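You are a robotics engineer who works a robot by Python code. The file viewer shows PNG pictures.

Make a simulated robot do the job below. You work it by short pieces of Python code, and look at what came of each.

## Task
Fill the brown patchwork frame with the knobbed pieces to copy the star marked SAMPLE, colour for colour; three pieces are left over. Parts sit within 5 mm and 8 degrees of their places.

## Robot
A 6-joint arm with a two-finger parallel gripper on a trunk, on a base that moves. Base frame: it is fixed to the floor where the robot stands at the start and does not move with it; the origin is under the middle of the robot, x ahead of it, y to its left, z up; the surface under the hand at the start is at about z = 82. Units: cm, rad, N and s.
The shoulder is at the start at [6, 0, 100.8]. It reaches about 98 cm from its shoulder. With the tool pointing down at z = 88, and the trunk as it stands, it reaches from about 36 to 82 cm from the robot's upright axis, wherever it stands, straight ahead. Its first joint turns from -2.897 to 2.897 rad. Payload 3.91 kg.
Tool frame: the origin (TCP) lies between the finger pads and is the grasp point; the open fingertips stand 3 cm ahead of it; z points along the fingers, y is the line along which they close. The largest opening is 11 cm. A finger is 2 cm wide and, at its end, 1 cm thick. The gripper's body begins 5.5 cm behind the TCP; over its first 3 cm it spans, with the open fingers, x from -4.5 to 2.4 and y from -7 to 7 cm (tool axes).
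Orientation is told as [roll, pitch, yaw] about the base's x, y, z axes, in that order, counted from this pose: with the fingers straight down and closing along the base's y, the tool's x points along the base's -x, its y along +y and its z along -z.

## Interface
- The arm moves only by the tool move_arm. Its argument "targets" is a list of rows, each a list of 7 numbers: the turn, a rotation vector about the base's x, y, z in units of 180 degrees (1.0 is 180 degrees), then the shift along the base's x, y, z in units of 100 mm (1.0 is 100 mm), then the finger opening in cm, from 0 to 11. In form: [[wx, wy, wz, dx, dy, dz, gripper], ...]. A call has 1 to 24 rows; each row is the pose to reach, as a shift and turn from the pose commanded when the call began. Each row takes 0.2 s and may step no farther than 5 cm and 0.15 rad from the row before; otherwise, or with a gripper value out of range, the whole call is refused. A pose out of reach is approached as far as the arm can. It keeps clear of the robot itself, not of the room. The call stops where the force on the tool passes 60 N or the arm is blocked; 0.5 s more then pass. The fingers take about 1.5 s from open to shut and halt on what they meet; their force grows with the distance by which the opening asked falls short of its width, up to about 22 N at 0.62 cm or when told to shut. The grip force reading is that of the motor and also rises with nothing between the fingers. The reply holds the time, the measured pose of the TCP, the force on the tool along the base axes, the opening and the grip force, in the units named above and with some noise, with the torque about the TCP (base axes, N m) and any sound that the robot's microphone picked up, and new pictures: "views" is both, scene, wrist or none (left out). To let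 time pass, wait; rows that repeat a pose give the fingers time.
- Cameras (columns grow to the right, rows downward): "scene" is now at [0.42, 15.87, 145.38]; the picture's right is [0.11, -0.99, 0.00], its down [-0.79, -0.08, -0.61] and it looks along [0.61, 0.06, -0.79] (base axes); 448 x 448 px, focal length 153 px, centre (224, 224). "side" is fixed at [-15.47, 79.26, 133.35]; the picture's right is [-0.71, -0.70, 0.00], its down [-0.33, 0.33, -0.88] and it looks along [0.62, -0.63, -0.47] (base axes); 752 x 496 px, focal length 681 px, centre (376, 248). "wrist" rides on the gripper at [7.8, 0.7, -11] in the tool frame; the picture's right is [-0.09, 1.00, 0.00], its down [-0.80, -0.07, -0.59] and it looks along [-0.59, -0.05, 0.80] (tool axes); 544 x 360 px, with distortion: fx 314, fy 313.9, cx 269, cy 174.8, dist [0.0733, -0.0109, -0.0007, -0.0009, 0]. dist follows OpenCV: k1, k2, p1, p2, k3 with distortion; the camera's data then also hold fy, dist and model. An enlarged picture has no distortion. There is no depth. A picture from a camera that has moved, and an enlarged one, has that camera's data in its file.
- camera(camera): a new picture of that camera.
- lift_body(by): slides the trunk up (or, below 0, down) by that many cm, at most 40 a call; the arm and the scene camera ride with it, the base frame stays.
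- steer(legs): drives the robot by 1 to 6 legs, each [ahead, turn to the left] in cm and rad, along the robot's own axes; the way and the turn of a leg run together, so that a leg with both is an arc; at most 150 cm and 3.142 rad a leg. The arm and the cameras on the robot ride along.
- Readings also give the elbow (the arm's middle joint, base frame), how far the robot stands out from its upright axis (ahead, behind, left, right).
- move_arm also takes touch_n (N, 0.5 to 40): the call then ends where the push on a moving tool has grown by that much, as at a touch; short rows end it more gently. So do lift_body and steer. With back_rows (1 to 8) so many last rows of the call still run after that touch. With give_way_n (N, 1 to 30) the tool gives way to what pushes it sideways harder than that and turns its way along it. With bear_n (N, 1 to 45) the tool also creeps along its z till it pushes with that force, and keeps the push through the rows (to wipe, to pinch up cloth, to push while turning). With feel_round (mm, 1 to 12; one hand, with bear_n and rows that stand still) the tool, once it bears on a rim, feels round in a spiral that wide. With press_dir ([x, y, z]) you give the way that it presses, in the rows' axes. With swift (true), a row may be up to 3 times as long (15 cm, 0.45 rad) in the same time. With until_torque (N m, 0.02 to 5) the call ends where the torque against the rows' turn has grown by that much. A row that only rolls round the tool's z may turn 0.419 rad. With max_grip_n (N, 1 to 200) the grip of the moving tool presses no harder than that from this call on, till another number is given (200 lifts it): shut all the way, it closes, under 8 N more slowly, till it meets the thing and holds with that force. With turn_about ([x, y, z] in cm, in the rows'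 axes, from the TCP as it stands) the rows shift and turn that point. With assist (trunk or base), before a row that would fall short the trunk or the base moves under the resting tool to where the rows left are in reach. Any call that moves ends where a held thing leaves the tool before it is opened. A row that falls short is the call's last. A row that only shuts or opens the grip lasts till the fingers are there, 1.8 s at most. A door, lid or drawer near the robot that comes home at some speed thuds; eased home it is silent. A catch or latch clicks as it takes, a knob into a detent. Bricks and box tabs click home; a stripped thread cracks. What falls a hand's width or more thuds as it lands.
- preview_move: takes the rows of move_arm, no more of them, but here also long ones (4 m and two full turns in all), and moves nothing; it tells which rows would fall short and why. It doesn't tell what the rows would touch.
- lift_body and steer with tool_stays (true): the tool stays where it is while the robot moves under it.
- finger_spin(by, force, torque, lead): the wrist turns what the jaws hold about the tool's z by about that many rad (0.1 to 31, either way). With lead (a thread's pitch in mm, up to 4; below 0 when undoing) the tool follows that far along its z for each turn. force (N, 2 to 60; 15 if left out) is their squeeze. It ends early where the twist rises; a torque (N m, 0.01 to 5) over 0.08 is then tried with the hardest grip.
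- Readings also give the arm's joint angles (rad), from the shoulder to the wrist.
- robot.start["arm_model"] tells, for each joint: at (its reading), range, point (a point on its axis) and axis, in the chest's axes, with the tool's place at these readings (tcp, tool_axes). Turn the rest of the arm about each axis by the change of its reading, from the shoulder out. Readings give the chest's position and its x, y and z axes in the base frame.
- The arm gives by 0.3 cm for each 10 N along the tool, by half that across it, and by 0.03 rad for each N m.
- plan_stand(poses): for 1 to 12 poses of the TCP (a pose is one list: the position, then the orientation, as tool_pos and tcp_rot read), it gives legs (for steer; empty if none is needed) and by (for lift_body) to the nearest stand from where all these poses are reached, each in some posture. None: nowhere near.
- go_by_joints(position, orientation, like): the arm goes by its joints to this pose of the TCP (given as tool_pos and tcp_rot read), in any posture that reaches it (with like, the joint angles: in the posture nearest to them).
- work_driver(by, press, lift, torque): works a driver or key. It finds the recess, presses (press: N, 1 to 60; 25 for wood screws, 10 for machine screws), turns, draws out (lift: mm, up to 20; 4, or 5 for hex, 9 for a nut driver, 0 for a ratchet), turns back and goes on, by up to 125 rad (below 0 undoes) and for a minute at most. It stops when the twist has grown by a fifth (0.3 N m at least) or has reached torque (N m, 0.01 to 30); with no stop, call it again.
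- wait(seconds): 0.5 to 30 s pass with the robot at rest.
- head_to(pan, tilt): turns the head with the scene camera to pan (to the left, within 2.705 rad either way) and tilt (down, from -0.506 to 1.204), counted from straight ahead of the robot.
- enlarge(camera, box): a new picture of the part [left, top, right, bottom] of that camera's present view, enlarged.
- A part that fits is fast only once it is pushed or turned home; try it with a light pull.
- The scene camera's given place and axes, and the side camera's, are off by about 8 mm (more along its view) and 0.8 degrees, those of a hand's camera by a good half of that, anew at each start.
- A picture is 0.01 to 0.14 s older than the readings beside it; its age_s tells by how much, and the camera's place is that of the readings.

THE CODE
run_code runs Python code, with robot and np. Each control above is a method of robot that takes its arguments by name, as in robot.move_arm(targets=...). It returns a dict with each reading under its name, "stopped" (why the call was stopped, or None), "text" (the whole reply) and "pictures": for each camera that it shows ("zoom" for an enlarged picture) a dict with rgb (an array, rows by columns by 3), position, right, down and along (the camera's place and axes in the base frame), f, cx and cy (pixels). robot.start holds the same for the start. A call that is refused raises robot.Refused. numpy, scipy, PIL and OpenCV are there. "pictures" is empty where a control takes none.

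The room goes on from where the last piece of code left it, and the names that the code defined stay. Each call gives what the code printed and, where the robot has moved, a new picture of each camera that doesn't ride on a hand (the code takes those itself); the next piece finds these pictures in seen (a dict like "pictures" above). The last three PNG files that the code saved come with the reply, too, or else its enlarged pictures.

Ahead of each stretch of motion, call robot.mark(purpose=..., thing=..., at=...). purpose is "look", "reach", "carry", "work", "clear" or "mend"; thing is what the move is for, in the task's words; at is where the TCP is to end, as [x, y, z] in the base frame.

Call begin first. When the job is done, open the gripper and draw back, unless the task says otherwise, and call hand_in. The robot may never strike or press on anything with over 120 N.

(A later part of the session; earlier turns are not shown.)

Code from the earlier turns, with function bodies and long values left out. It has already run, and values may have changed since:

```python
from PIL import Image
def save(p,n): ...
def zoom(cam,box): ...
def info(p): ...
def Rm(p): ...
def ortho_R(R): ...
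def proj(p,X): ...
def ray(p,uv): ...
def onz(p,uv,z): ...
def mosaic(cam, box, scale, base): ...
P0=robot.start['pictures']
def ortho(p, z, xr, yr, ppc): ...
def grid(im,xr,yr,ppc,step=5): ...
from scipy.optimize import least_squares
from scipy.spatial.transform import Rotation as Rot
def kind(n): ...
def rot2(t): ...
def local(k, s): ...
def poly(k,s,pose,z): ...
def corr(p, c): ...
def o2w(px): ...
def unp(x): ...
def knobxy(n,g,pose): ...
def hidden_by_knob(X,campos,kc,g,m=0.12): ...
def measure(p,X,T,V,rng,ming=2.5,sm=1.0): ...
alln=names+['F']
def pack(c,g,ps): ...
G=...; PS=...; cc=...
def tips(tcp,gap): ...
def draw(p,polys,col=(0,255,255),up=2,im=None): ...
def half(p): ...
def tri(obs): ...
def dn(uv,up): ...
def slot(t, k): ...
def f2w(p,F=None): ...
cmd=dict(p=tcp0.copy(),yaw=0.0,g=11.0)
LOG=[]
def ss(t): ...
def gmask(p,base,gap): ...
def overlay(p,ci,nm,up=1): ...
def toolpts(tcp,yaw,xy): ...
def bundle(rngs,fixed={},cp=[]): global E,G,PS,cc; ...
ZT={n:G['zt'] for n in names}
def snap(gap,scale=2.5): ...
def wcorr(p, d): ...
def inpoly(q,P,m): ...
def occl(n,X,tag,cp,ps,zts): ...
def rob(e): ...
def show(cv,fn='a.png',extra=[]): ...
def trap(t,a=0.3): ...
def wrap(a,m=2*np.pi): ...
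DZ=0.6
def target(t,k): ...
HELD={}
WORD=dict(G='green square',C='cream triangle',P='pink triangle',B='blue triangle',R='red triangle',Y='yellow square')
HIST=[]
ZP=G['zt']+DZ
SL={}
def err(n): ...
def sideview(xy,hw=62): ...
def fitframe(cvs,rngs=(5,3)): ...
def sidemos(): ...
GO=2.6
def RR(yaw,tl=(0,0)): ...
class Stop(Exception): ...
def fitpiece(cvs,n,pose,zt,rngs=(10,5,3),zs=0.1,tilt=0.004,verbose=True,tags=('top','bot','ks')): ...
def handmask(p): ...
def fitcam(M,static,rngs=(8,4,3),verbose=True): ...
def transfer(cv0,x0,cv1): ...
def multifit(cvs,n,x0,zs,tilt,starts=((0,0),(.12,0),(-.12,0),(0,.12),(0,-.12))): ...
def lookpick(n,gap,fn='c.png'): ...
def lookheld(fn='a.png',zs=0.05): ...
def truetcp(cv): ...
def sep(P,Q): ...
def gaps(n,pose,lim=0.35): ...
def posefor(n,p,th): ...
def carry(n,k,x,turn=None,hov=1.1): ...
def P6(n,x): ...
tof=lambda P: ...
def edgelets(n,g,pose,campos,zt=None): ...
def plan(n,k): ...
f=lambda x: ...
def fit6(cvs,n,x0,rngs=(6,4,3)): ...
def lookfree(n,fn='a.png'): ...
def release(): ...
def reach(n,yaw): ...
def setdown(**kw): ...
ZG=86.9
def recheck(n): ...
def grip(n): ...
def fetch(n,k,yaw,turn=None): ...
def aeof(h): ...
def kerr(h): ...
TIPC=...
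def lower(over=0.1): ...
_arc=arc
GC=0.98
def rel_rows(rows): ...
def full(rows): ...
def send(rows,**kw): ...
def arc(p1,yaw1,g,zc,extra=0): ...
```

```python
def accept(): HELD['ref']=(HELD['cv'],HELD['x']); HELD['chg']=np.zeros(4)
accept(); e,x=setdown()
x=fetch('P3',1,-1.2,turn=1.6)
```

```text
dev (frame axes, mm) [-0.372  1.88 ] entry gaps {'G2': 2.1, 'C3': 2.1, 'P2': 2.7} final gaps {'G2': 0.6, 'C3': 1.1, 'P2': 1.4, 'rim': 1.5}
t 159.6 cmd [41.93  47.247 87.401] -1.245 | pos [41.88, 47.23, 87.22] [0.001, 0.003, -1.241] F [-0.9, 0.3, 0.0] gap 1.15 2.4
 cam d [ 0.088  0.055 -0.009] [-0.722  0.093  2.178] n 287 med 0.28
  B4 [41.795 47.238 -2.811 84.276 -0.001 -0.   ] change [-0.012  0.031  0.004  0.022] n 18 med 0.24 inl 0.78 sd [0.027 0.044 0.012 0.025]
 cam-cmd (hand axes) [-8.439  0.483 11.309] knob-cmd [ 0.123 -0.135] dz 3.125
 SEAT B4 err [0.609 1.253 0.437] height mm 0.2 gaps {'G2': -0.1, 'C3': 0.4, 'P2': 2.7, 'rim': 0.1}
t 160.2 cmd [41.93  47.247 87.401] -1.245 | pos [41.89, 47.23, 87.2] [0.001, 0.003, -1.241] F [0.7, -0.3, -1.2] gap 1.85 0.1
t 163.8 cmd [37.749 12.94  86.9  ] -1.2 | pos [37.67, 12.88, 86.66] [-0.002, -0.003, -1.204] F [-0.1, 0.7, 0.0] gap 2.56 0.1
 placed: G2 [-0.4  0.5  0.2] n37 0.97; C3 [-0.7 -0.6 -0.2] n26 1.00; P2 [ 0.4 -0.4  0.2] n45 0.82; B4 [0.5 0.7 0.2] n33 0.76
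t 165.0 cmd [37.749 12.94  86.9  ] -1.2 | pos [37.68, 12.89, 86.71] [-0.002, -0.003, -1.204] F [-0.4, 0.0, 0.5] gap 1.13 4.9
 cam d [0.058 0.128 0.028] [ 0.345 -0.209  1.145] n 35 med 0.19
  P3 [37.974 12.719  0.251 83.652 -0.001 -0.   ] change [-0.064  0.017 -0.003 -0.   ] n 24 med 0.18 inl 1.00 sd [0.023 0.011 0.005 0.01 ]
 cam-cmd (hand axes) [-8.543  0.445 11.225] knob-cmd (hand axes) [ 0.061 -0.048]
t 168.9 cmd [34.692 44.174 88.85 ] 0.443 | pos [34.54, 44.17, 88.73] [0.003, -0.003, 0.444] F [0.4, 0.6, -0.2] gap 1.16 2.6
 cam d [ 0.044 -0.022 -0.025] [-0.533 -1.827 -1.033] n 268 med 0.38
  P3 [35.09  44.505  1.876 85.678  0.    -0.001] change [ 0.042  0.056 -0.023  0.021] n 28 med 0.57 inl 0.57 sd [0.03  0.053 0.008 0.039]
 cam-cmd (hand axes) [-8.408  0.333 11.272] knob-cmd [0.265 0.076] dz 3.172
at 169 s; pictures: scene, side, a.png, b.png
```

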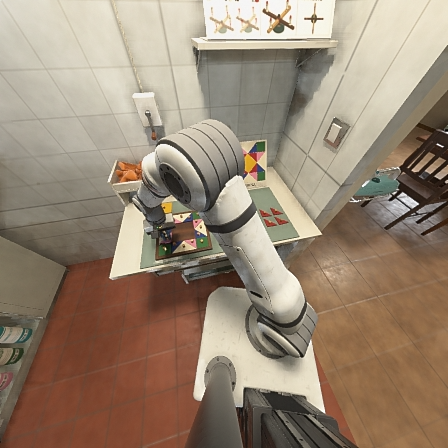

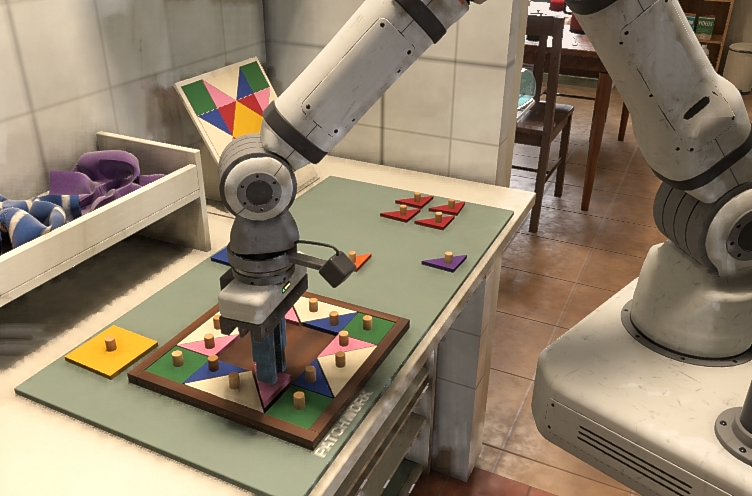

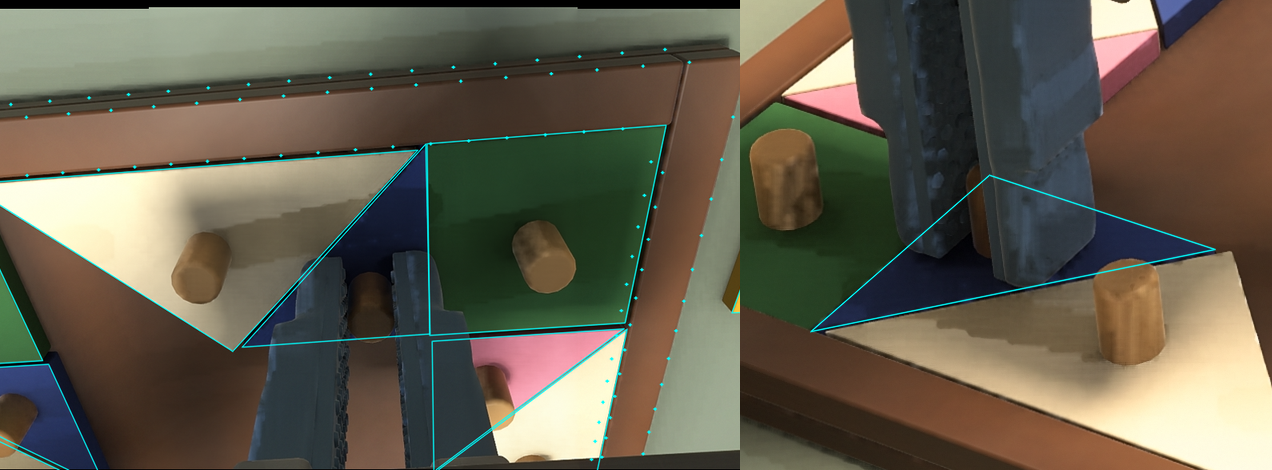

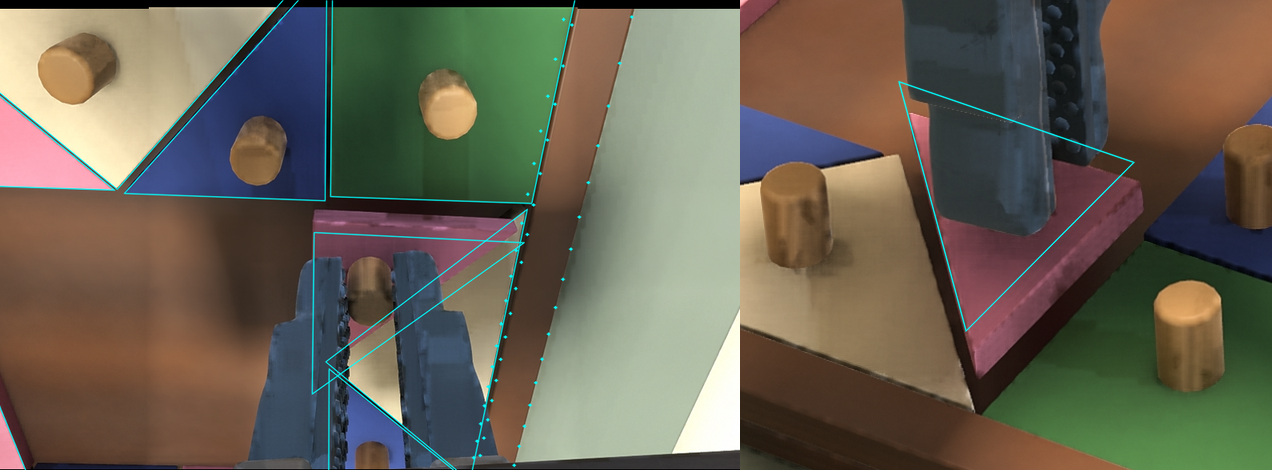

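```python
def manual6(n,iw,uw,is_,us):
    cv,sv=HELD['cv'],HELD['sv']
    uw=(np.array(uw)+[180,0])*1.25; us=np.array(us)-[740,0]+[110,13]
    f=lambda x: np.r_[(proj(cv,P6(n,x)[iw])-uw).ravel(),(proj(sv,P6(n,x)[is_])-us).ravel()]
    s=least_squares(f,HELD['x']); print(s.x,s.fun)
    x6,q=fit6([cv,sv],n,s.x); print(x6,q); print(tof(P6(n,x6))); xe=transfer(*HELD['ref'],cv); print('expected',xe,'tcp',tof(truetcp(cv)[None]),'gaps',gaps(n,x6[:3]))
    Image.fromarray(draw(sv,[P6(n,x6)[:len(local(kind(n),1))]],up=1)).save('a.png'); return x6
x6=manual6('P3',[0,1],[(516,232),(314,223)],[0,1,2],[(975,347),(1141,182),(910,112)])
```

```text
[35.042 44.392  1.874 85.122 -0.009  0.056] [ 1.762  0.097 -3.303 -2.804 -1.551  0.607 -0.002 -1.243 -1.386  0.196]
[35.028 44.412  1.878 85.093 -0.016  0.059] {'n': 48, 'inl': 0.7291666666666666, 'med': 0.24267029625095063}
[[-5.267 10.525 85.21 ]
 [-5.354  5.194 85.196]
 [-0.034  5.108 84.872]
 [-5.306 10.527 84.562]
 [-5.393  5.197 84.547]
 [-0.073  5.111 84.224]
 [-3.758  6.742 85.104]
 [-3.662  6.737 86.684]]
expected [35.048 44.449  1.899 85.657] tcp [[-3.928  6.779 88.842]] gaps {'G1': 2.9, 'C3': 1.5, 'B2': 1.6}
at 169 s; pictures: a.png
```

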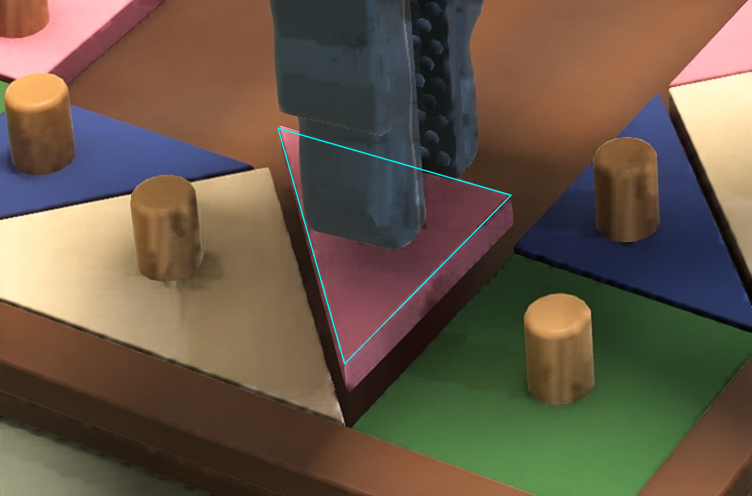

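```python
def lower6(n,x6):
    p,th,fr=plan(n,SL[n]); Pn=P6(n,x6); m=len(local(kind(n),1)); flat=Pn[-2,:2]+0.5*(Pn[m,:2]-Pn[0,:2]); ae=kerr(HIST[-1])
    da=wrap(th-x6[2],np.pi/2); p0=cmd['p'].copy(); y=cmd['yaw']+da
    en=p0[:2]+p+fr-flat+0.45*ae[:2]-[0.04,0.005]; e=en-fr*1.1
    dz=0.4*(G['zfl']-Pn[m:2*m,2].min())+0.6*(ZP-Pn[-2,2])+0.5*ae[2]; print(en-p0[:2],e-p0[:2],da,dz)
    robot.mark(purpose='carry',thing=WORD[n[0]],at=[float(e[0]),float(e[1]),float(p0[2]+dz)])
    send([[*en,p0[2]+dz*0.12,y,0],[*en,p0[2]+dz*.6,y,0],[*(.4*en+.6*e),p0[2]+dz*.8,y,0],[*e,p0[2]+dz,y,0]])
    PS[n]=posefor(n,p,x6[2]+da); ZT[n]=ZP
lower6('P3',x6); release(); cv,x=lookfree('P3'); save(sideview(x[:2]),'b.png')
```

```text
[ 0.038 -0.007] [-0.279  0.35 ] 0.016239262171198643 -0.757891907144787
t 170.0 cmd [34.414 44.524 88.092] 0.459 | pos [34.37, 44.47, 88.13] [0.002, -0.002, 0.456] F [-0.7, 0.3, 0.2] gap 1.16 2.8
t 171.1 cmd [34.414 44.524 88.092] 0.459 | pos [34.38, 44.48, 88.18] [0.002, -0.002, 0.456] F [-0.4, -0.5, 0.1] gap 2.12 0.1
 cam d [0.053 0.023 0.042] [-0.616 -1.678 -0.474] n 242 med 0.37
  P3 [34.769 44.724  1.881 84.255  0.001 -0.   ] change [ 0.022 -0.009 -0.013  0.004] n 31 med 0.19 inl 0.90 sd [0.018 0.012 0.005 0.027]
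P3 [ 0.027 -0.256 -0.762] {'G1': 1.4, 'C3': -0.0, 'B2': 0.9, 'rim': 1.5}
at 171 s; pictures: scene, side, a.png, b.png
```

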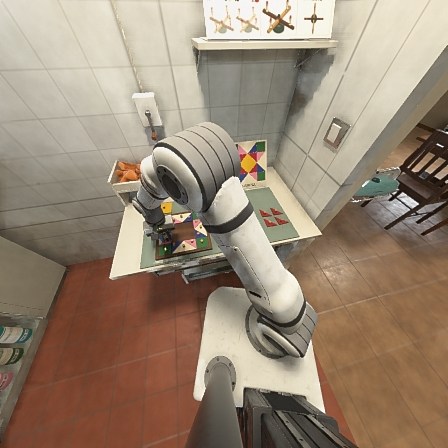

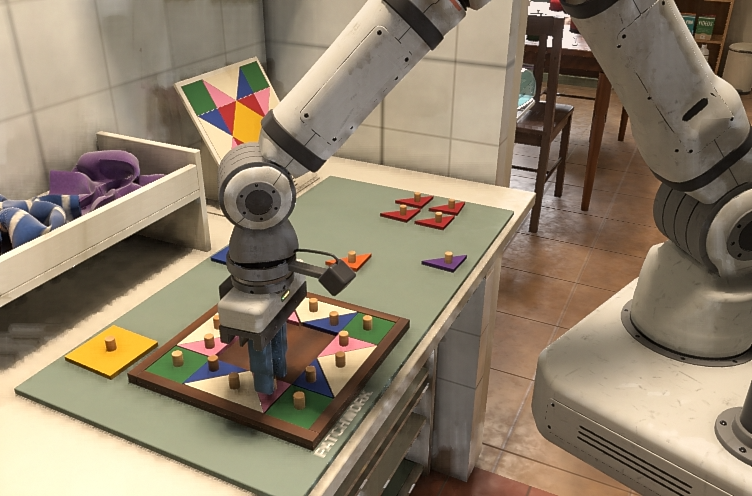

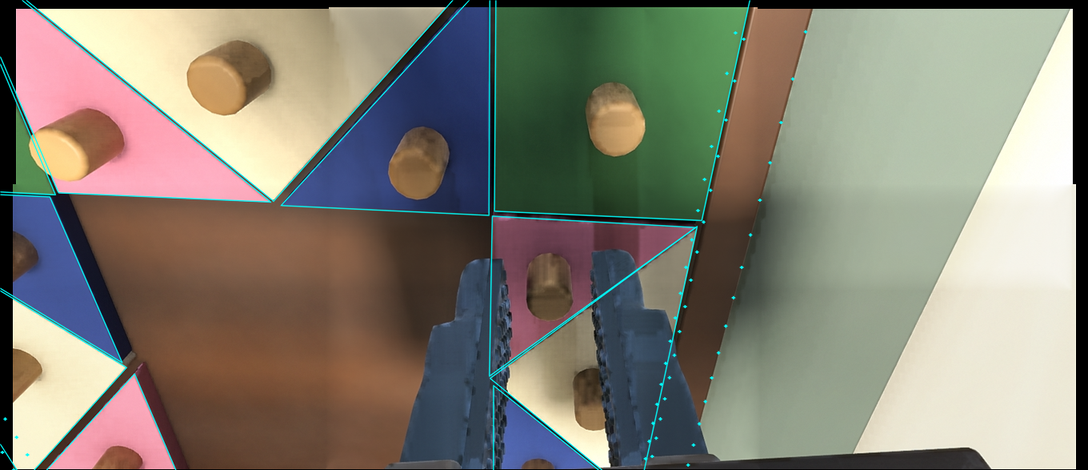

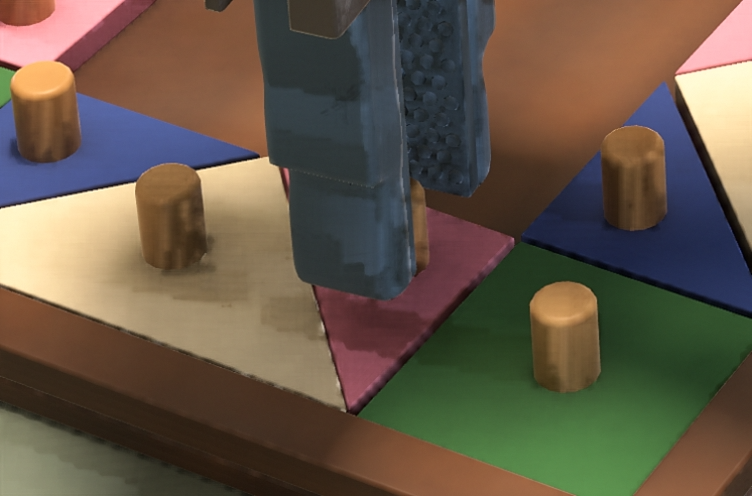

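```python
_slot=slot
def slot(t,k):
    p,th,fr=_slot(t,k)
    if t=='R': p=p+np.sign(p)*0.03; fr=fr*1.4
    return p,th,fr
for k in range(4): print(k,slot('R',k)[0],np.degrees(slot('R',k)[1]))
```

```text
0 [3.954 3.954] -90.0
1 [-3.954  3.954] 0.0
2 [-3.954 -3.954] 90.0
3 [ 3.954 -3.954] 180.0
at 171 s; pictures: none, as the robot has not moved
```

```python
GC=1.02
x=fetch('R3',2,0.35,turn=1.6)
```

```text
t 175.3 cmd [49.993 -3.254 86.9  ] 0.35 | pos [49.94, -3.39, 86.8] [0.004, 0.002, 0.35] F [0.3, 0.3, 0.4] gap 2.6 0.0
 placed: G1 [-0.4  0.4 -0. ] n28 1.00; C3 [-0.6 -0.4 -0.6] n26 1.00; B2 [0.2 0.1 0.1] n35 1.00; B4 [0.5 0.7 0.3] n33 0.76; P3 [-0.  -0.1 -0.8] n24 1.00
t 176.9 cmd [49.993 -3.254 86.9  ] 0.35 | pos [49.98, -3.38, 86.83] [0.004, 0.002, 0.35] F [0.7, 0.2, -0.9] gap 1.11 7.5
 cam d [-0.082  0.03   0.031] [ 0.197 -0.302 -0.584] n 92 med 0.24
  R3 [50.361 -3.325  0.299 83.652 -0.     0.001] change [ 0.016  0.038 -0.004  0.   ] n 24 med 0.23 inl 0.75 sd [0.012 0.025 0.006 0.01 ]
 cam-cmd (hand axes) [-8.574  0.429 11.325] knob-cmd (hand axes) [0.129 0.02 ]
t 180.9 cmd [38.326 33.826 88.85 ] 1.946 | pos [38.33, 33.69, 88.66] [-0.001, -0.001, 1.944] F [-0.4, 0.2, -0.4] gap 1.11 7.3
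 cam d [ 0.069 -0.099 -0.014] [ 0.197  0.188 -0.564] n 345 med 0.39
  R3 [38.502 34.244  1.898 85.592  0.002 -0.001] change [ 0.006 -0.017  0.004  0.007] n 49 med 0.30 inl 0.90 sd [0.011 0.008 0.004 0.013]
 cam-cmd (hand axes) [-8.579  0.372 11.288] knob-cmd [0.048 0.16 ] dz 3.258
at 181 s; pictures: scene, side, b.png
```

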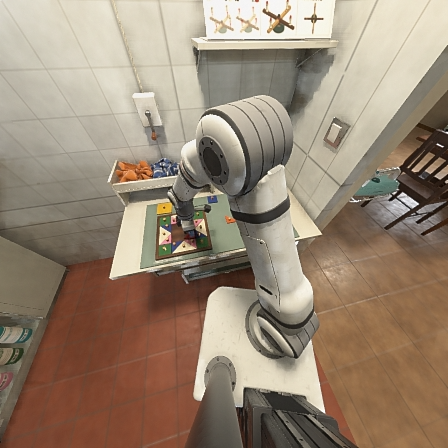

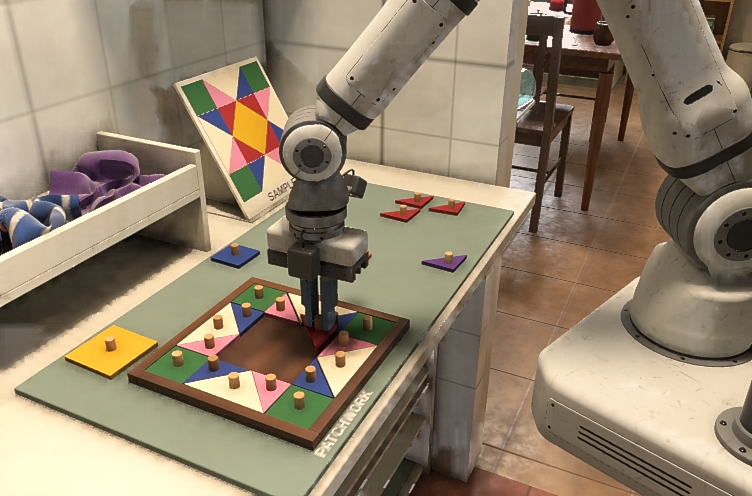

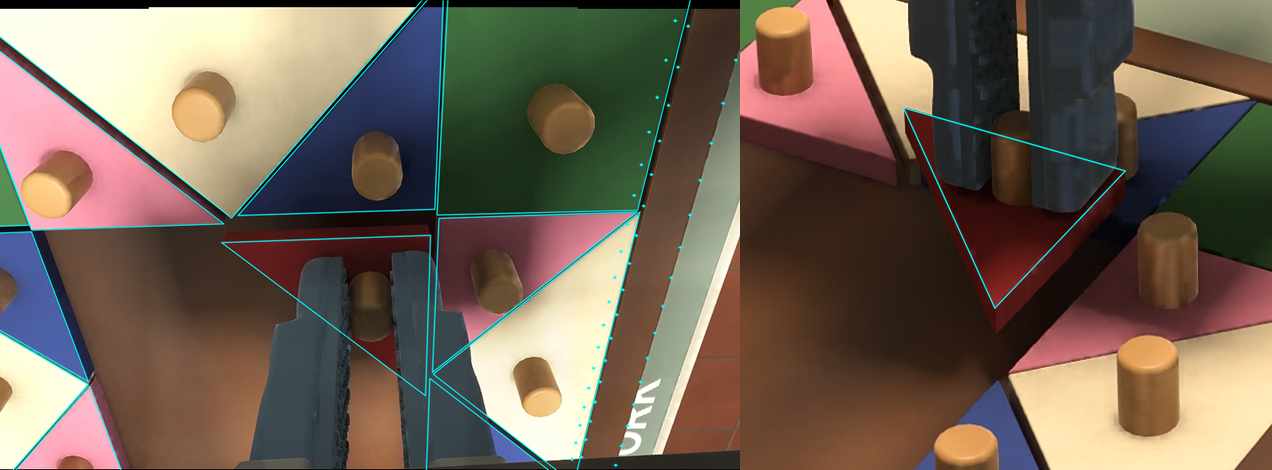

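```python
e,x=setdown(over=0.15)
x=fetch('R2',3,1.9,turn=-3.1)
```

```text
dev (frame axes, mm) [-0.82   1.471] entry gaps {'G3': 2.1, 'C1': 1.9, 'C4': 3.0, 'P1': 1.8, 'B1': 2.6, 'B2': 2.0, 'P4': 2.7} final gaps {'G3': 0.3, 'C1': 2.3, 'C4': 2.1, 'B1': 1.6, 'B2': 2.4, 'P4': 0.9}
t 182.1 cmd [38.044 33.711 87.5  ] 1.942 | pos [38.06, 33.6, 87.62] [-0.001, -0.001, 1.944] F [-0.1, 0.8, 0.2] gap 1.11 7.2
 cam d [ 0.108 -0.108  0.039] [0.11  0.48  0.332] n 301 med 0.54
  R3 [38.235 34.079  1.911 84.256 -0.001 -0.003] change [ 0.016 -0.024  0.018 -0.055] n 29 med 0.43 inl 0.79 sd [0.019 0.011 0.005 0.017]
 cam-cmd (hand axes) [-8.643  0.364 11.353] knob-cmd [0.067 0.108] dz 3.243
 SEAT R3 err [-0.387 -1.264  0.976] height mm 0.0 gaps {'G3': 0.1, 'C1': 1.9, 'C4': 2.5, 'B1': 0.1, 'P4': -0.1}
t 182.8 cmd [38.044 33.711 87.5  ] 1.942 | pos [38.01, 33.6, 87.59] [-0.001, -0.001, 1.944] F [0.2, 1.0, -0.7] gap 1.91 0.1
t 186.8 cmd [58.38  -7.297 86.9  ] 1.9 | pos [58.51, -7.32, 86.75] [-0.001, 0.002, 1.901] F [0.1, 0.5, 0.9] gap 2.6 0.0
 placed: G3 [-0.2  0.8 -0.1] n33 0.76; C1 [ 0.2 -0.5 -0.1] n35 1.00; C4 [-0.7 -0.2  0.1] n25 1.00; P1 [1.2 1.1 0. ] n44 1.00; B1 [-0.2 -1.8 -0.2] n32 0.81; B2 [0.2 0.1 0.1] n35 1.00; P4 [-0.4  0.6  0.1] n33 0.79; R3 [-0.8 -1.   0. ] n44 1.00
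t 187.9 cmd [58.38  -7.297 86.9  ] 1.9 | pos [58.54, -7.33, 86.75] [-0.001, 0.002, 1.901] F [0.5, 0.4, 2.7] gap 1.17 3.0
 cam d [-0.056 -0.094  0.054] [-0.178  0.575  0.526] n 55 med 0.27
  R2 [58.57  -7.36   0.278 83.651  0.     0.   ] change [ 0.014 -0.003  0.001 -0.   ] n 22 med 0.22 inl 0.91 sd [0.011 0.021 0.004 0.01 ]
 cam-cmd (hand axes) [-8.534  0.486 11.389] knob-cmd (hand axes) [0.093 0.034]
t 193.1 cmd [45.366 36.898 88.85 ] -1.196 | pos [45.33, 36.87, 88.8] [-0.002, -0.002, -1.193] F [-0.1, 1.3, 0.2] gap 1.17 3.0
 cam d [0.124 0.062 0.071] [-1.132 -0.806  0.641] n 329 med 0.35
  R2 [45.24  36.767 -2.819 85.633  0.     0.002] change [ 0.004 -0.019 -0.    -0.003] n 45 med 0.25 inl 0.84 sd [0.011 0.019 0.005 0.014]
 cam-cmd (hand axes) [-8.429  0.497 11.381] knob-cmd [ 0.131 -0.26 ] dz 3.217
at 193 s; pictures: scene, side, a.png, b.png
```

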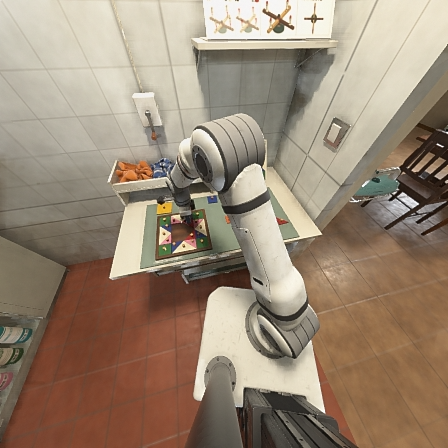

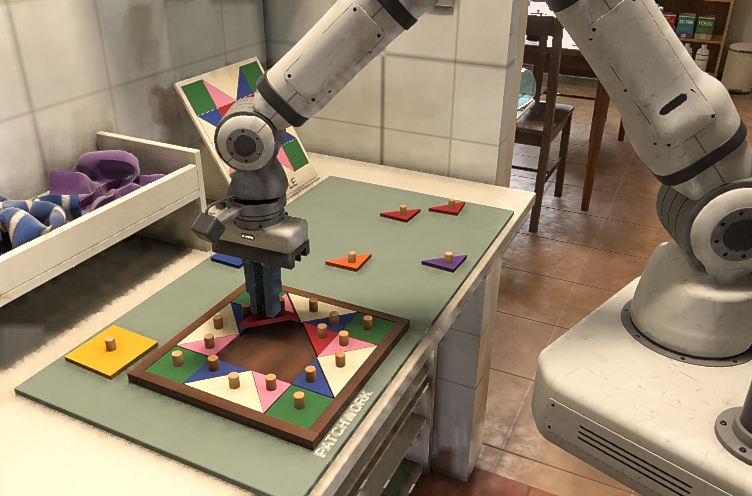

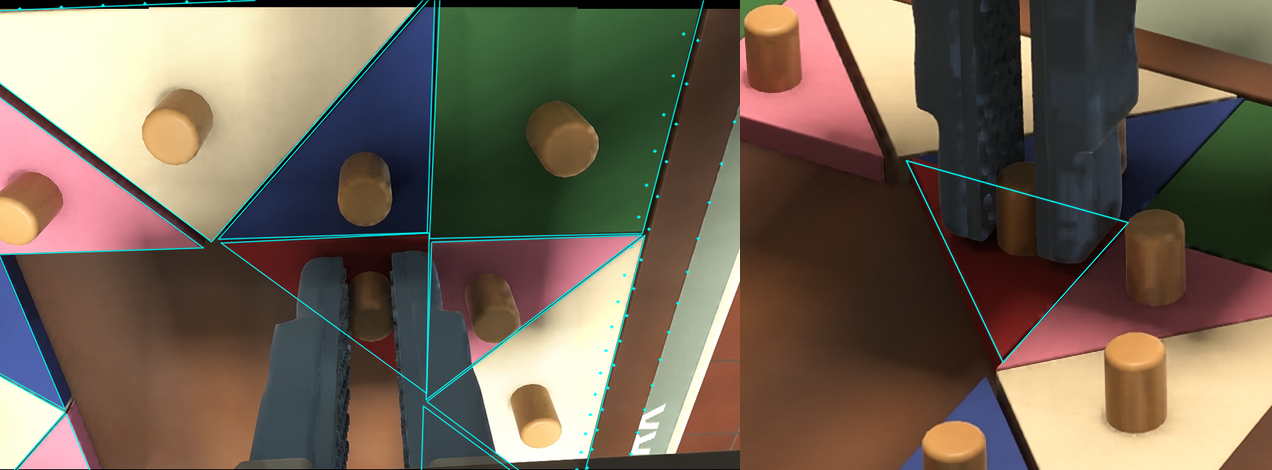

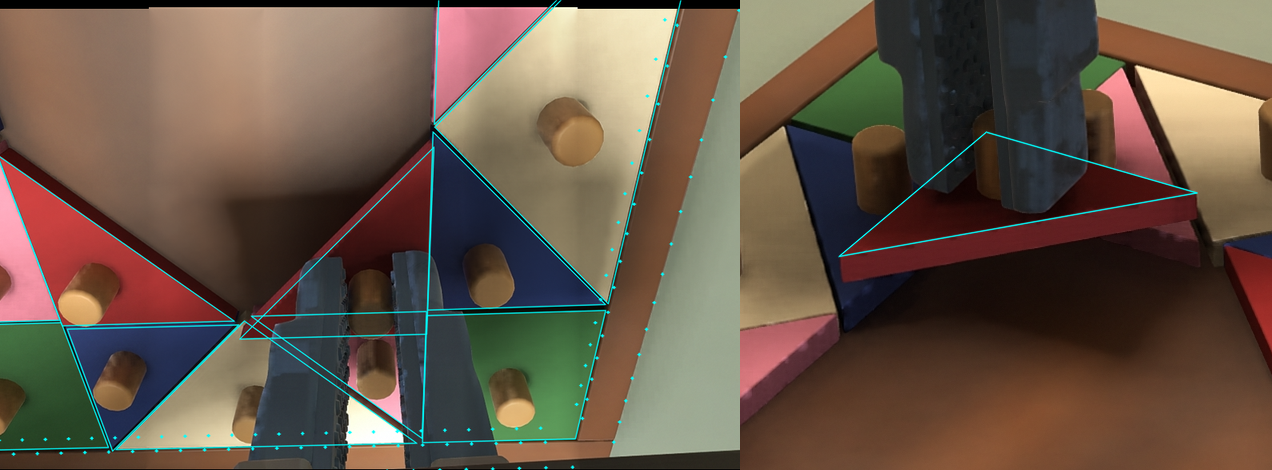

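```python
_plan=plan; ADJ={'R2':(0.01,-0.09)}
def plan(n,k):
    p,th,fr=_plan(n,k); a=rot2(PS['F'][2])@np.array(ADJ.get(n,(0,0)),float); return p+a,th,fr-a
e,x=setdown(over=0.1)
x=fetch('R1',1,0.2,turn=0)
```

```text
dev (frame axes, mm) [-1.038  0.78 ] entry gaps {'C2': 2.6, 'P2': 2.4, 'B3': 2.2, 'P1': 2.1} final gaps {'G4': 0.7, 'C1': 1.9, 'C2': 2.4, 'P2': 1.6, 'B3': 0.6, 'P1': -0.7, 'B1': 2.3}
t 194.2 cmd [45.524 36.673 87.533] -1.195 | pos [45.44, 36.54, 87.66] [-0.002, 0.0, -1.192] F [-0.7, 1.2, 0.5] gap 1.17 3.0
 cam d [ 0.132 -0.023  0.114] [-0.962 -0.042  1.381] n 298 med 0.48
  R2 [45.401 36.472 -2.821 84.336 -0.001 -0.   ] change [-0.004 -0.01  -0.002  0.005] n 43 med 0.16 inl 0.95 sd [0.01  0.017 0.004 0.013]
 cam-cmd (hand axes) [-8.32   0.507 11.411] knob-cmd [ 0.134 -0.329] dz 3.196
 SEAT R2 err [ 0.103 -1.301 -0.144] height mm 0.8 gaps {'G4': 0.7, 'C1': 1.1, 'C2': 3.2, 'P2': 2.6, 'B3': 0.5, 'P1': -2.0, 'B1': 1.7}
t 194.8 cmd [45.524 36.673 87.533] -1.195 | pos [45.46, 36.54, 87.61] [-0.002, 0.0, -1.192] F [-0.2, -0.4, 0.2] gap 1.95 0.0
t 198.7 cmd [56.238 -1.142 86.9  ] 0.2 | pos [56.16, -1.15, 86.59] [-0.004, 0.001, 0.201] F [0.5, -0.4, 0.4] gap 2.58 0.2
 placed: G4 [ 0.3 -0.2  0.2] n26 1.00; C1 [ 0.2 -0.5 -0.1] n35 1.00; C2 [ 0.6  0.3 -0. ] n26 1.00; P2 [ 0.4 -0.4  0.1] n45 0.84; B3 [-0.1  1.   0.1] n26 0.88; P1 [ 1.3 -1.1 -0. ] n32 0.97; B1 [-0.5 -1.3  0.4] n31 0.77; R3 [-0.8 -1.   0. ] n44 1.00; R2 [ 0.2 -1.2  0.1] n45 0.98
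t 200.1 cmd [56.238 -1.142 86.9  ] 0.2 | pos [56.17, -1.13, 86.57] [-0.004, 0.003, 0.201] F [-0.6, -0.3, 0.7] gap 1.13 5.0
 cam d [-0.087  0.027 -0.043] [0.238 0.586 0.02 ] n 48 med 0.23
  R1 [56.607 -1.285  0.258 83.652  0.    -0.001] change [ 0.028 -0.045  0.002 -0.   ] n 24 med 0.26 inl 1.00 sd [0.011 0.024 0.005 0.01 ]
 cam-cmd (hand axes) [-8.463  0.468 11.22 ] knob-cmd (hand axes) [ 0.118 -0.022]
t 202.0 cmd [35.675 41.362 88.85 ] 0.266 | pos [47.98, 15.88, 92.23] [-0.003, -0.002, 0.222] F [-0.2, 0.2, -0.1] gap 1.03 0.1
Traceback (most recent call last):
  File "code56", line 6, in <module>
    x=fetch('R1',1,0.2,turn=0)
  File "code44", line 13, in fetch
    ZT[prev]=ZP; reach(n,yaw); recheck(prev); grip(n); x=lookpick(n,1.1); SL[n]=k; carry(n,k,x,turn,hov=1.35); return lookheld('b.png')
                                                                                   ~~~~~^^^^^^^^^^^^^^^^^^^^^
  File "code31", line 33, in carry
    return send(rows,**({'swift':True} if sw else {}))
  File "code48", line 17, in send
    cmd.update(p=np.array(r['tool_pos'])+[0,0,.1],yaw=r['tcp_rot'][2],R=Rot.from_euler('xyz',r['tcp_rot'])); raise Stop(r['stopped'])
                                                                                                             ^^^^^^^^^^^^^^^^^^^^^^^^
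Stop: stopped in row 8: the held thing left the tool; the commanded pose is now the measured one
at 202 s; pictures: scene, side, a.png
```

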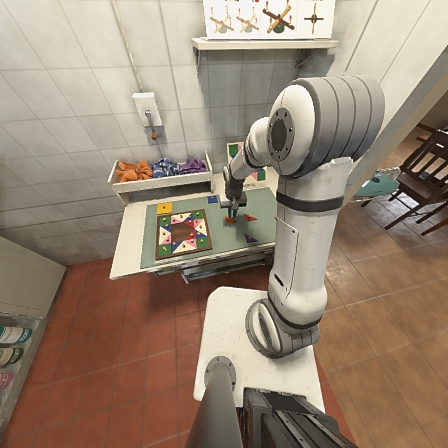

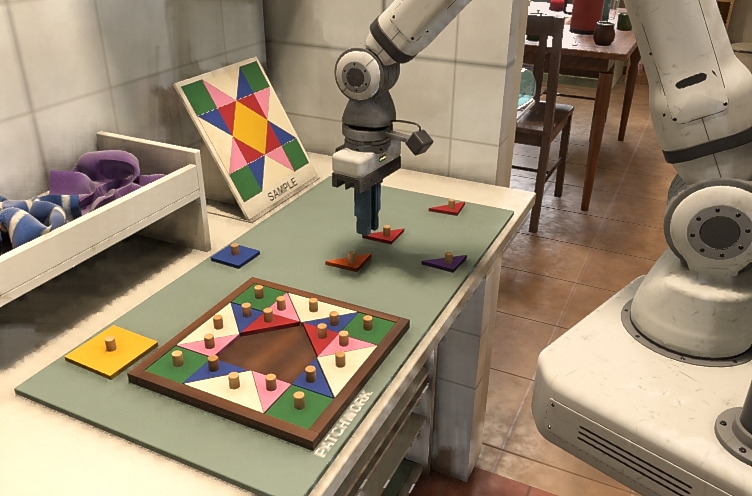

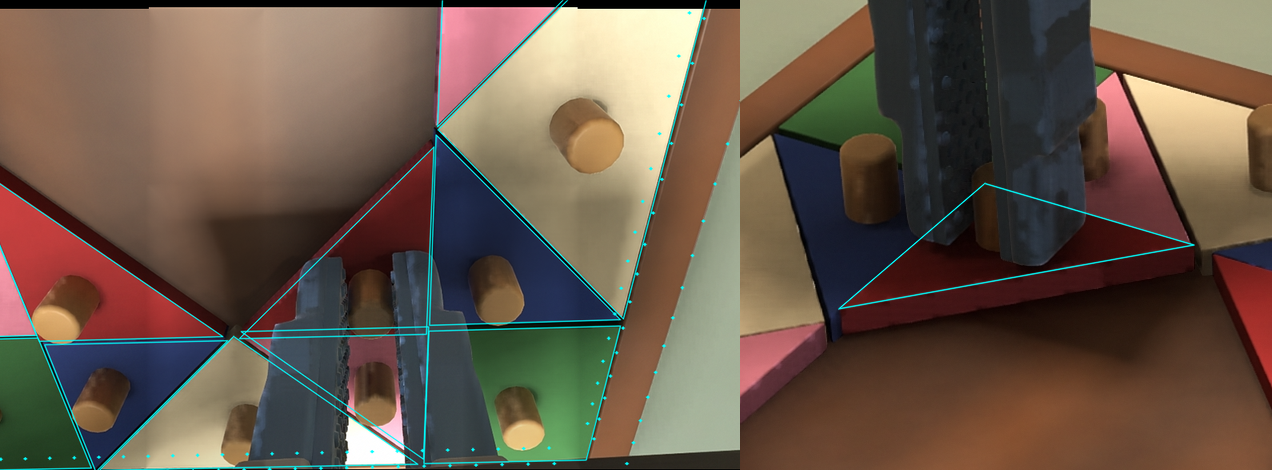

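```python
print(LOG[-1][1]['text'])
sd0=corr(P0['side'],cc[1]); k0=onz(sd0,np.array([387.,227.]),G['zt']+G['kh']); print(k0)
sv=handmask(sideview(k0[:2])); 
u=proj(corr(P0['scene'],cc[0]),k0); sc=handmask(corr(half(zoom('scene',[u[0]-37,u[1]-37,u[0]+38,u[1]+38])),cc[0]))
best=None
for th in np.arange(-0.1,0.7,0.1):
    for dx in ((0,0),(.2,0),(-.2,0),(0,.2),(0,-.2)):
        x,q=fitpiece([sv,sc],'R1',posefor('R1',k0[:2]+dx,th),G['zt'],rngs=(8,4,3),zs=0.005,verbose=False)
        if best is None or q['n']*q['inl']>best[0]: best=(q['n']*q['inl'],x,q)
print(best); PS['R1']=best[1][:3].copy(); ZT['R1']=G['zt']
Image.fromarray(draw(sv,[poly('T',G['T'],PS[m],G['zt']) for m in ('R1','O','V','R4')],up=1)).save('a.png')
M=snap(1.1); cv,d=fitcam(M,alln); print(truetcp(cv),cmd['p']); show(cv,'b.png')
```

```text
time: 202.0
tool_pos: [47.98, 15.88, 92.23]
tcp_rot: [-0.003, -0.002, 0.222]
force: [-0.2, 0.2, -0.1]
moment: [-0.05, 0.01, 0.0]
finger_gap: 1.03
gripper_force: 0.1
joint angles: [-0.365, 0.34, 0.0, 2.054, -0.005, 0.747, 0.147]
elbow: [22.08, 5.96, 137.07]
joints allow a turn about the tool's z of: [2.793, -3.142]
trunk travel left (down, up): [-43.3, 17.7]
robot x, y, heading: [-0.3, 0.15, -0.001]
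stands out: [53.6, 26.0, 26.3, 26.3]
chest position: [-0.06, 0.03, 100.92]
chest axes: [[1.0, 0.0, -0.0001], [0.0, 1.0, 0.0], [0.0001, 0.0, 1.0]]
head pan, tilt: [0.106, 0.916]
stopped in row 8: the held thing left the tool; the commanded pose is now the measured one
[52.602  6.876 85.234]
(94.0, array([52.988,  6.655,  0.331, 83.651, -0.001, -0.   ]), {'n': 94, 'med': 0.1736477188925561, 'inl': 1.0, 'sd': array([0.012, 0.015, 0.007, 0.005, 0.004, 0.004])})
 cam d [ 0.003  0.032 -0.058] [0.156 0.134 0.71 ] n 205 med 0.22
[47.985 15.923 92.293] [47.98 15.88 92.33]
at 202 s; pictures: a.png, b.png
```

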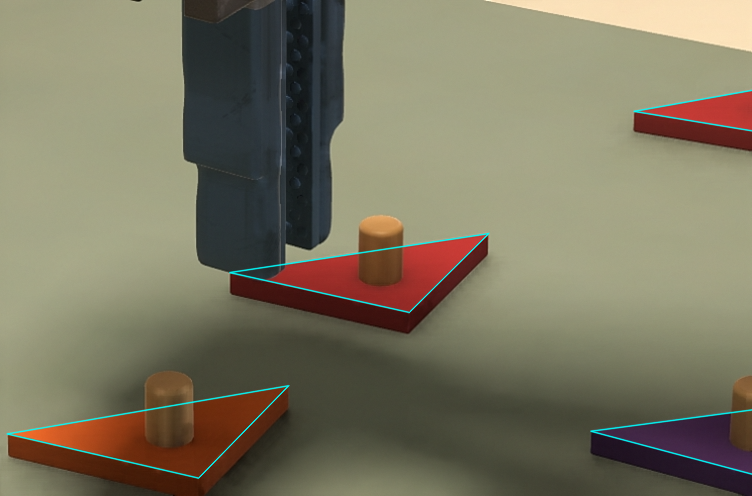

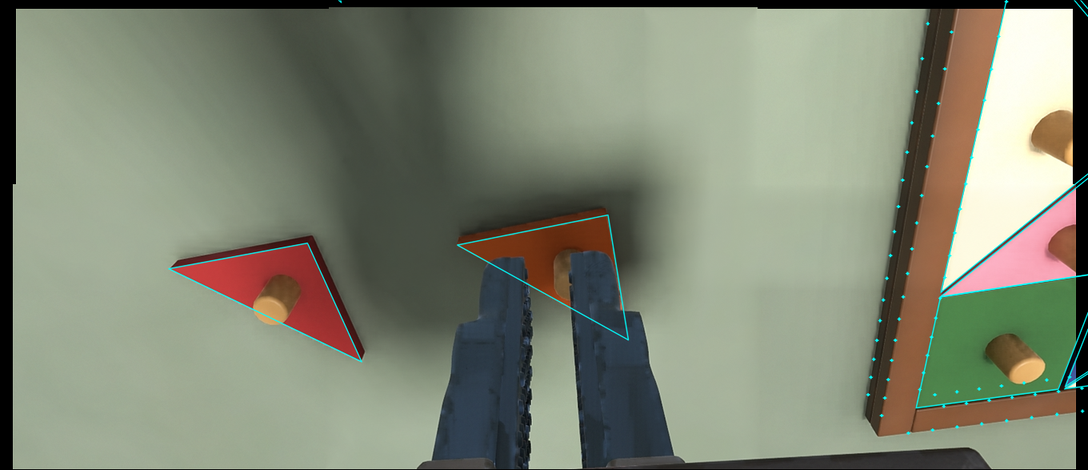

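```python
PITCH=0.055; VMAX=4.6
def full(rows):
    rows=np.array([list(r[:5])+[-PITCH*np.sin(r[3]),PITCH*np.cos(r[3])] for r in rows],float); rows[rows[:,4]==0,4]=GC; return rows
def kerr(h):
    c=h['cmd']; Rc=ortho_R(Rm(h['cv'])); return h['cv']['position']+TIPC@Rc-(c['p']-c['R'].apply([0,0,3.2]))
def arc(p1,yaw1,g,zc,extra=0):
    p0=cmd['p']; y0=cmd['yaw']; p1=np.asarray(p1,float); D=np.linalg.norm((p1-p0)[:2]); dy=yaw1-y0; vm=4.6 if g>0 else 3.0
    a=0.3 if max(D/vm,abs(dy)/0.145)<8 else 0.19
    Nx=int(np.ceil(max(D/(1-a)/vm,abs(dy)/(1-a)/0.147,5))); Nx=min(Nx,20-extra); N=Nx+4
    rows=[]
    for i in range(1,N+1):
        s=float(trap((i-1.9)/Nx,a))
        z=p0[2]+(zc-p0[2])*ss(i/3.2)+(p1[2]-zc)*ss((i-(N-3.4))/3.4)+(1.0 if g>0 else 0.0)*np.sin(np.pi*s)
        rows.append([*(p0[:2]+(p1-p0)[:2]*s),z,y0+dy*s,g])
    rows=np.array(rows)
    st=np.diff(np.r_[[np.r_[p0,y0,g]],rows],axis=0); assert np.linalg.norm(st[:,:3],axis=1).max()<4.99 and abs(st[:,3]).max()<0.1498
    pv=robot.preview_move(targets=rel_rows(full(rows)))['text']; assert 'every row is in reach' in pv,pv
    return rows.tolist(),False
def grasp_at(n,yaw): return np.r_[knobxy(n,G,PS[n])+rot2(yaw)@[2.3*PITCH-0.08,0.02],ZG]
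def reach(n,yaw):
    tg=grasp_at(n,yaw); robot.mark(purpose='reach',thing=WORD[n[0]],at=[float(v) for v in tg])
    rows,sw=arc(tg+[0,0,0.5],yaw,GO,91.2,extra=1); rows.append([*tg,yaw,GO])
    for r in rows[:3]: r[4]=cmd['g']
    return send(rows)
def lower(over=0.1):
    n,k,x=HELD['n'],HELD['k'],HELD['x']; p,th,fr=plan(n,k); cv=HELD['cv']
    dev=p+fr-knobxy(n,G,x[:3]); ae=kerr(HIST[-1])
    da=wrap(th-x[2],np.pi/2); en=cmd['p'][:2]+dev+0.4*ae[:2]-[0.035,0.0]; e=en-fr*(1+over); y=cmd['yaw']+da*0.9
    z=ZP+max(truetcp(cv)[2]-x[3],3.19)-0.03-0.15*ae[2]
    print(' dev (frame axes, mm)',rot2(-PS['F'][2])@dev*10,'ae',ae,'entry gaps',gaps(n,posefor(n,p+fr,th)),'final gaps',gaps(n,posefor(n,p,th)))
    assert np.linalg.norm(dev)<0.5 and abs(da)<0.06 and HELD['q']['inl']>.72 and HELD['q']['n']>25 and abs(z-ZG-DZ)<.35 and abs(HELD['chg'][[0,1,3]]).max()<0.08,(dev,da,z)
    robot.mark(purpose='carry',thing=WORD[n[0]],at=[float(e[0]),float(e[1]),float(z)])
    r=send([[*en,z+0.9,y,0],[*en,z+0.3,y,0],[*(0.4*en+0.6*e),z+0.1,y,0],[*e,z,y,0]])
    PS[n]=posefor(n,p,x[2]+da); ZT[n]=ZP
    return r
ZG=86.94; ya=0.27; tg=grasp_at('R1',ya); p0=cmd['p'].copy(); y0=cmd['yaw']
robot.mark(purpose='mend',thing='red triangle',at=[float(v) for v in tg])
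rows=[[*(p0[:2]+(tg-p0)[:2]*a),p0[2]+(tg-p0)[2]*b,y0+(ya-y0)*a,GO] for a,b in ((.12,.02),(.42,.08),(.75,.18),(.95,.33),(1,.6),(1,.9),(1,1))]
send(rows); grip('R1'); x=lookpick('R1',1.1); show(HELD['ref'][0],'a.png')
```

```text
t 203.8 cmd [52.769  6.813 86.94 ] 0.27 | pos [52.69, 6.94, 86.87] [0.001, 0.054, 0.27] F [-0.3, -0.7, 0.3] gap 2.62 0.0
t 205.3 cmd [52.769  6.813 86.94 ] 0.27 | pos [52.64, 6.94, 86.87] [0.002, 0.056, 0.267] F [-0.5, -0.5, 0.5] gap 1.16 2.9
 cam d [-0.092  0.038  0.083] [0.107 0.324 0.652] n 55 med 0.15
  R1 [52.878  6.757  0.333 83.652  0.    -0.001] change [-0.082  0.003  0.002 -0.   ] n 24 med 0.25 inl 1.00 sd [0.011 0.023 0.005 0.01 ]
 cam-cmd (hand axes) [-7.922  0.523 11.782] knob-cmd (hand axes) [-0.125  0.107]
at 205 s; pictures: scene, side, a.png
```

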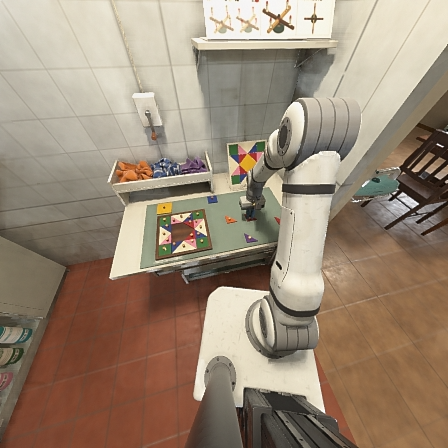

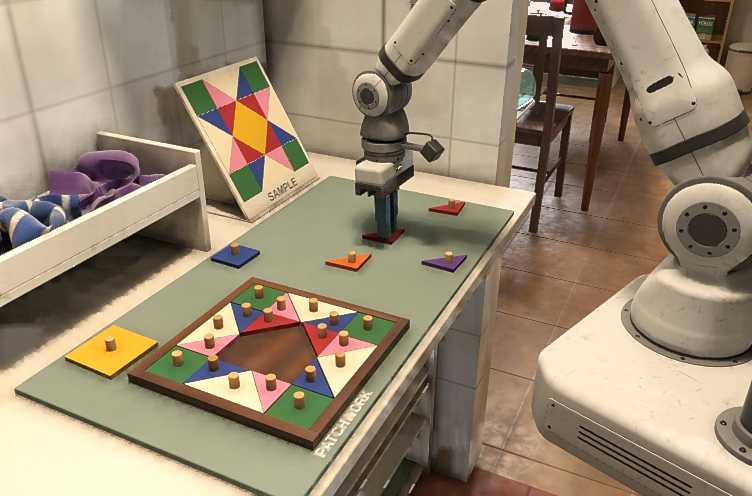

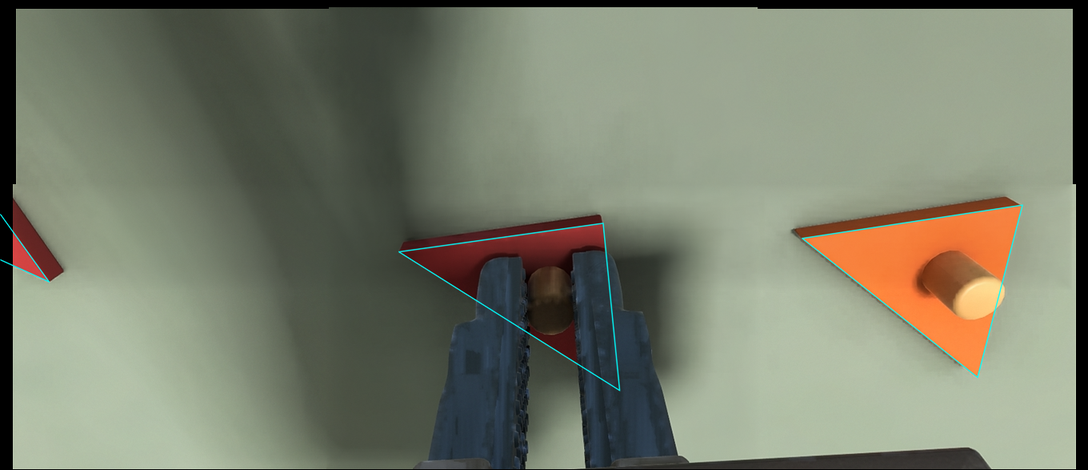

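```python
carry('R1',1,x,0,hov=1.35); x=lookheld('b.png')
```

```text
t 209.7 cmd [35.84  41.329 88.89 ] 0.261 | pos [35.91, 41.44, 88.96] [-0.004, 0.054, 0.258] F [0.3, -1.0, 0.3] gap 1.16 2.8
 cam d [0.049 0.108 0.014] [-0.506 -2.649 -1.08 ] n 421 med 0.42
  R1 [36.208 41.197  0.325 85.678 -0.    -0.001] change [-0.006 -0.     0.003  0.024] n 53 med 0.24 inl 0.89 sd [0.018 0.018 0.005 0.021]
 cam-cmd (hand axes) [-7.733  0.488 11.805] knob-cmd [ 0.109 -0.004] dz 3.212
at 210 s; pictures: scene, side, b.png
```

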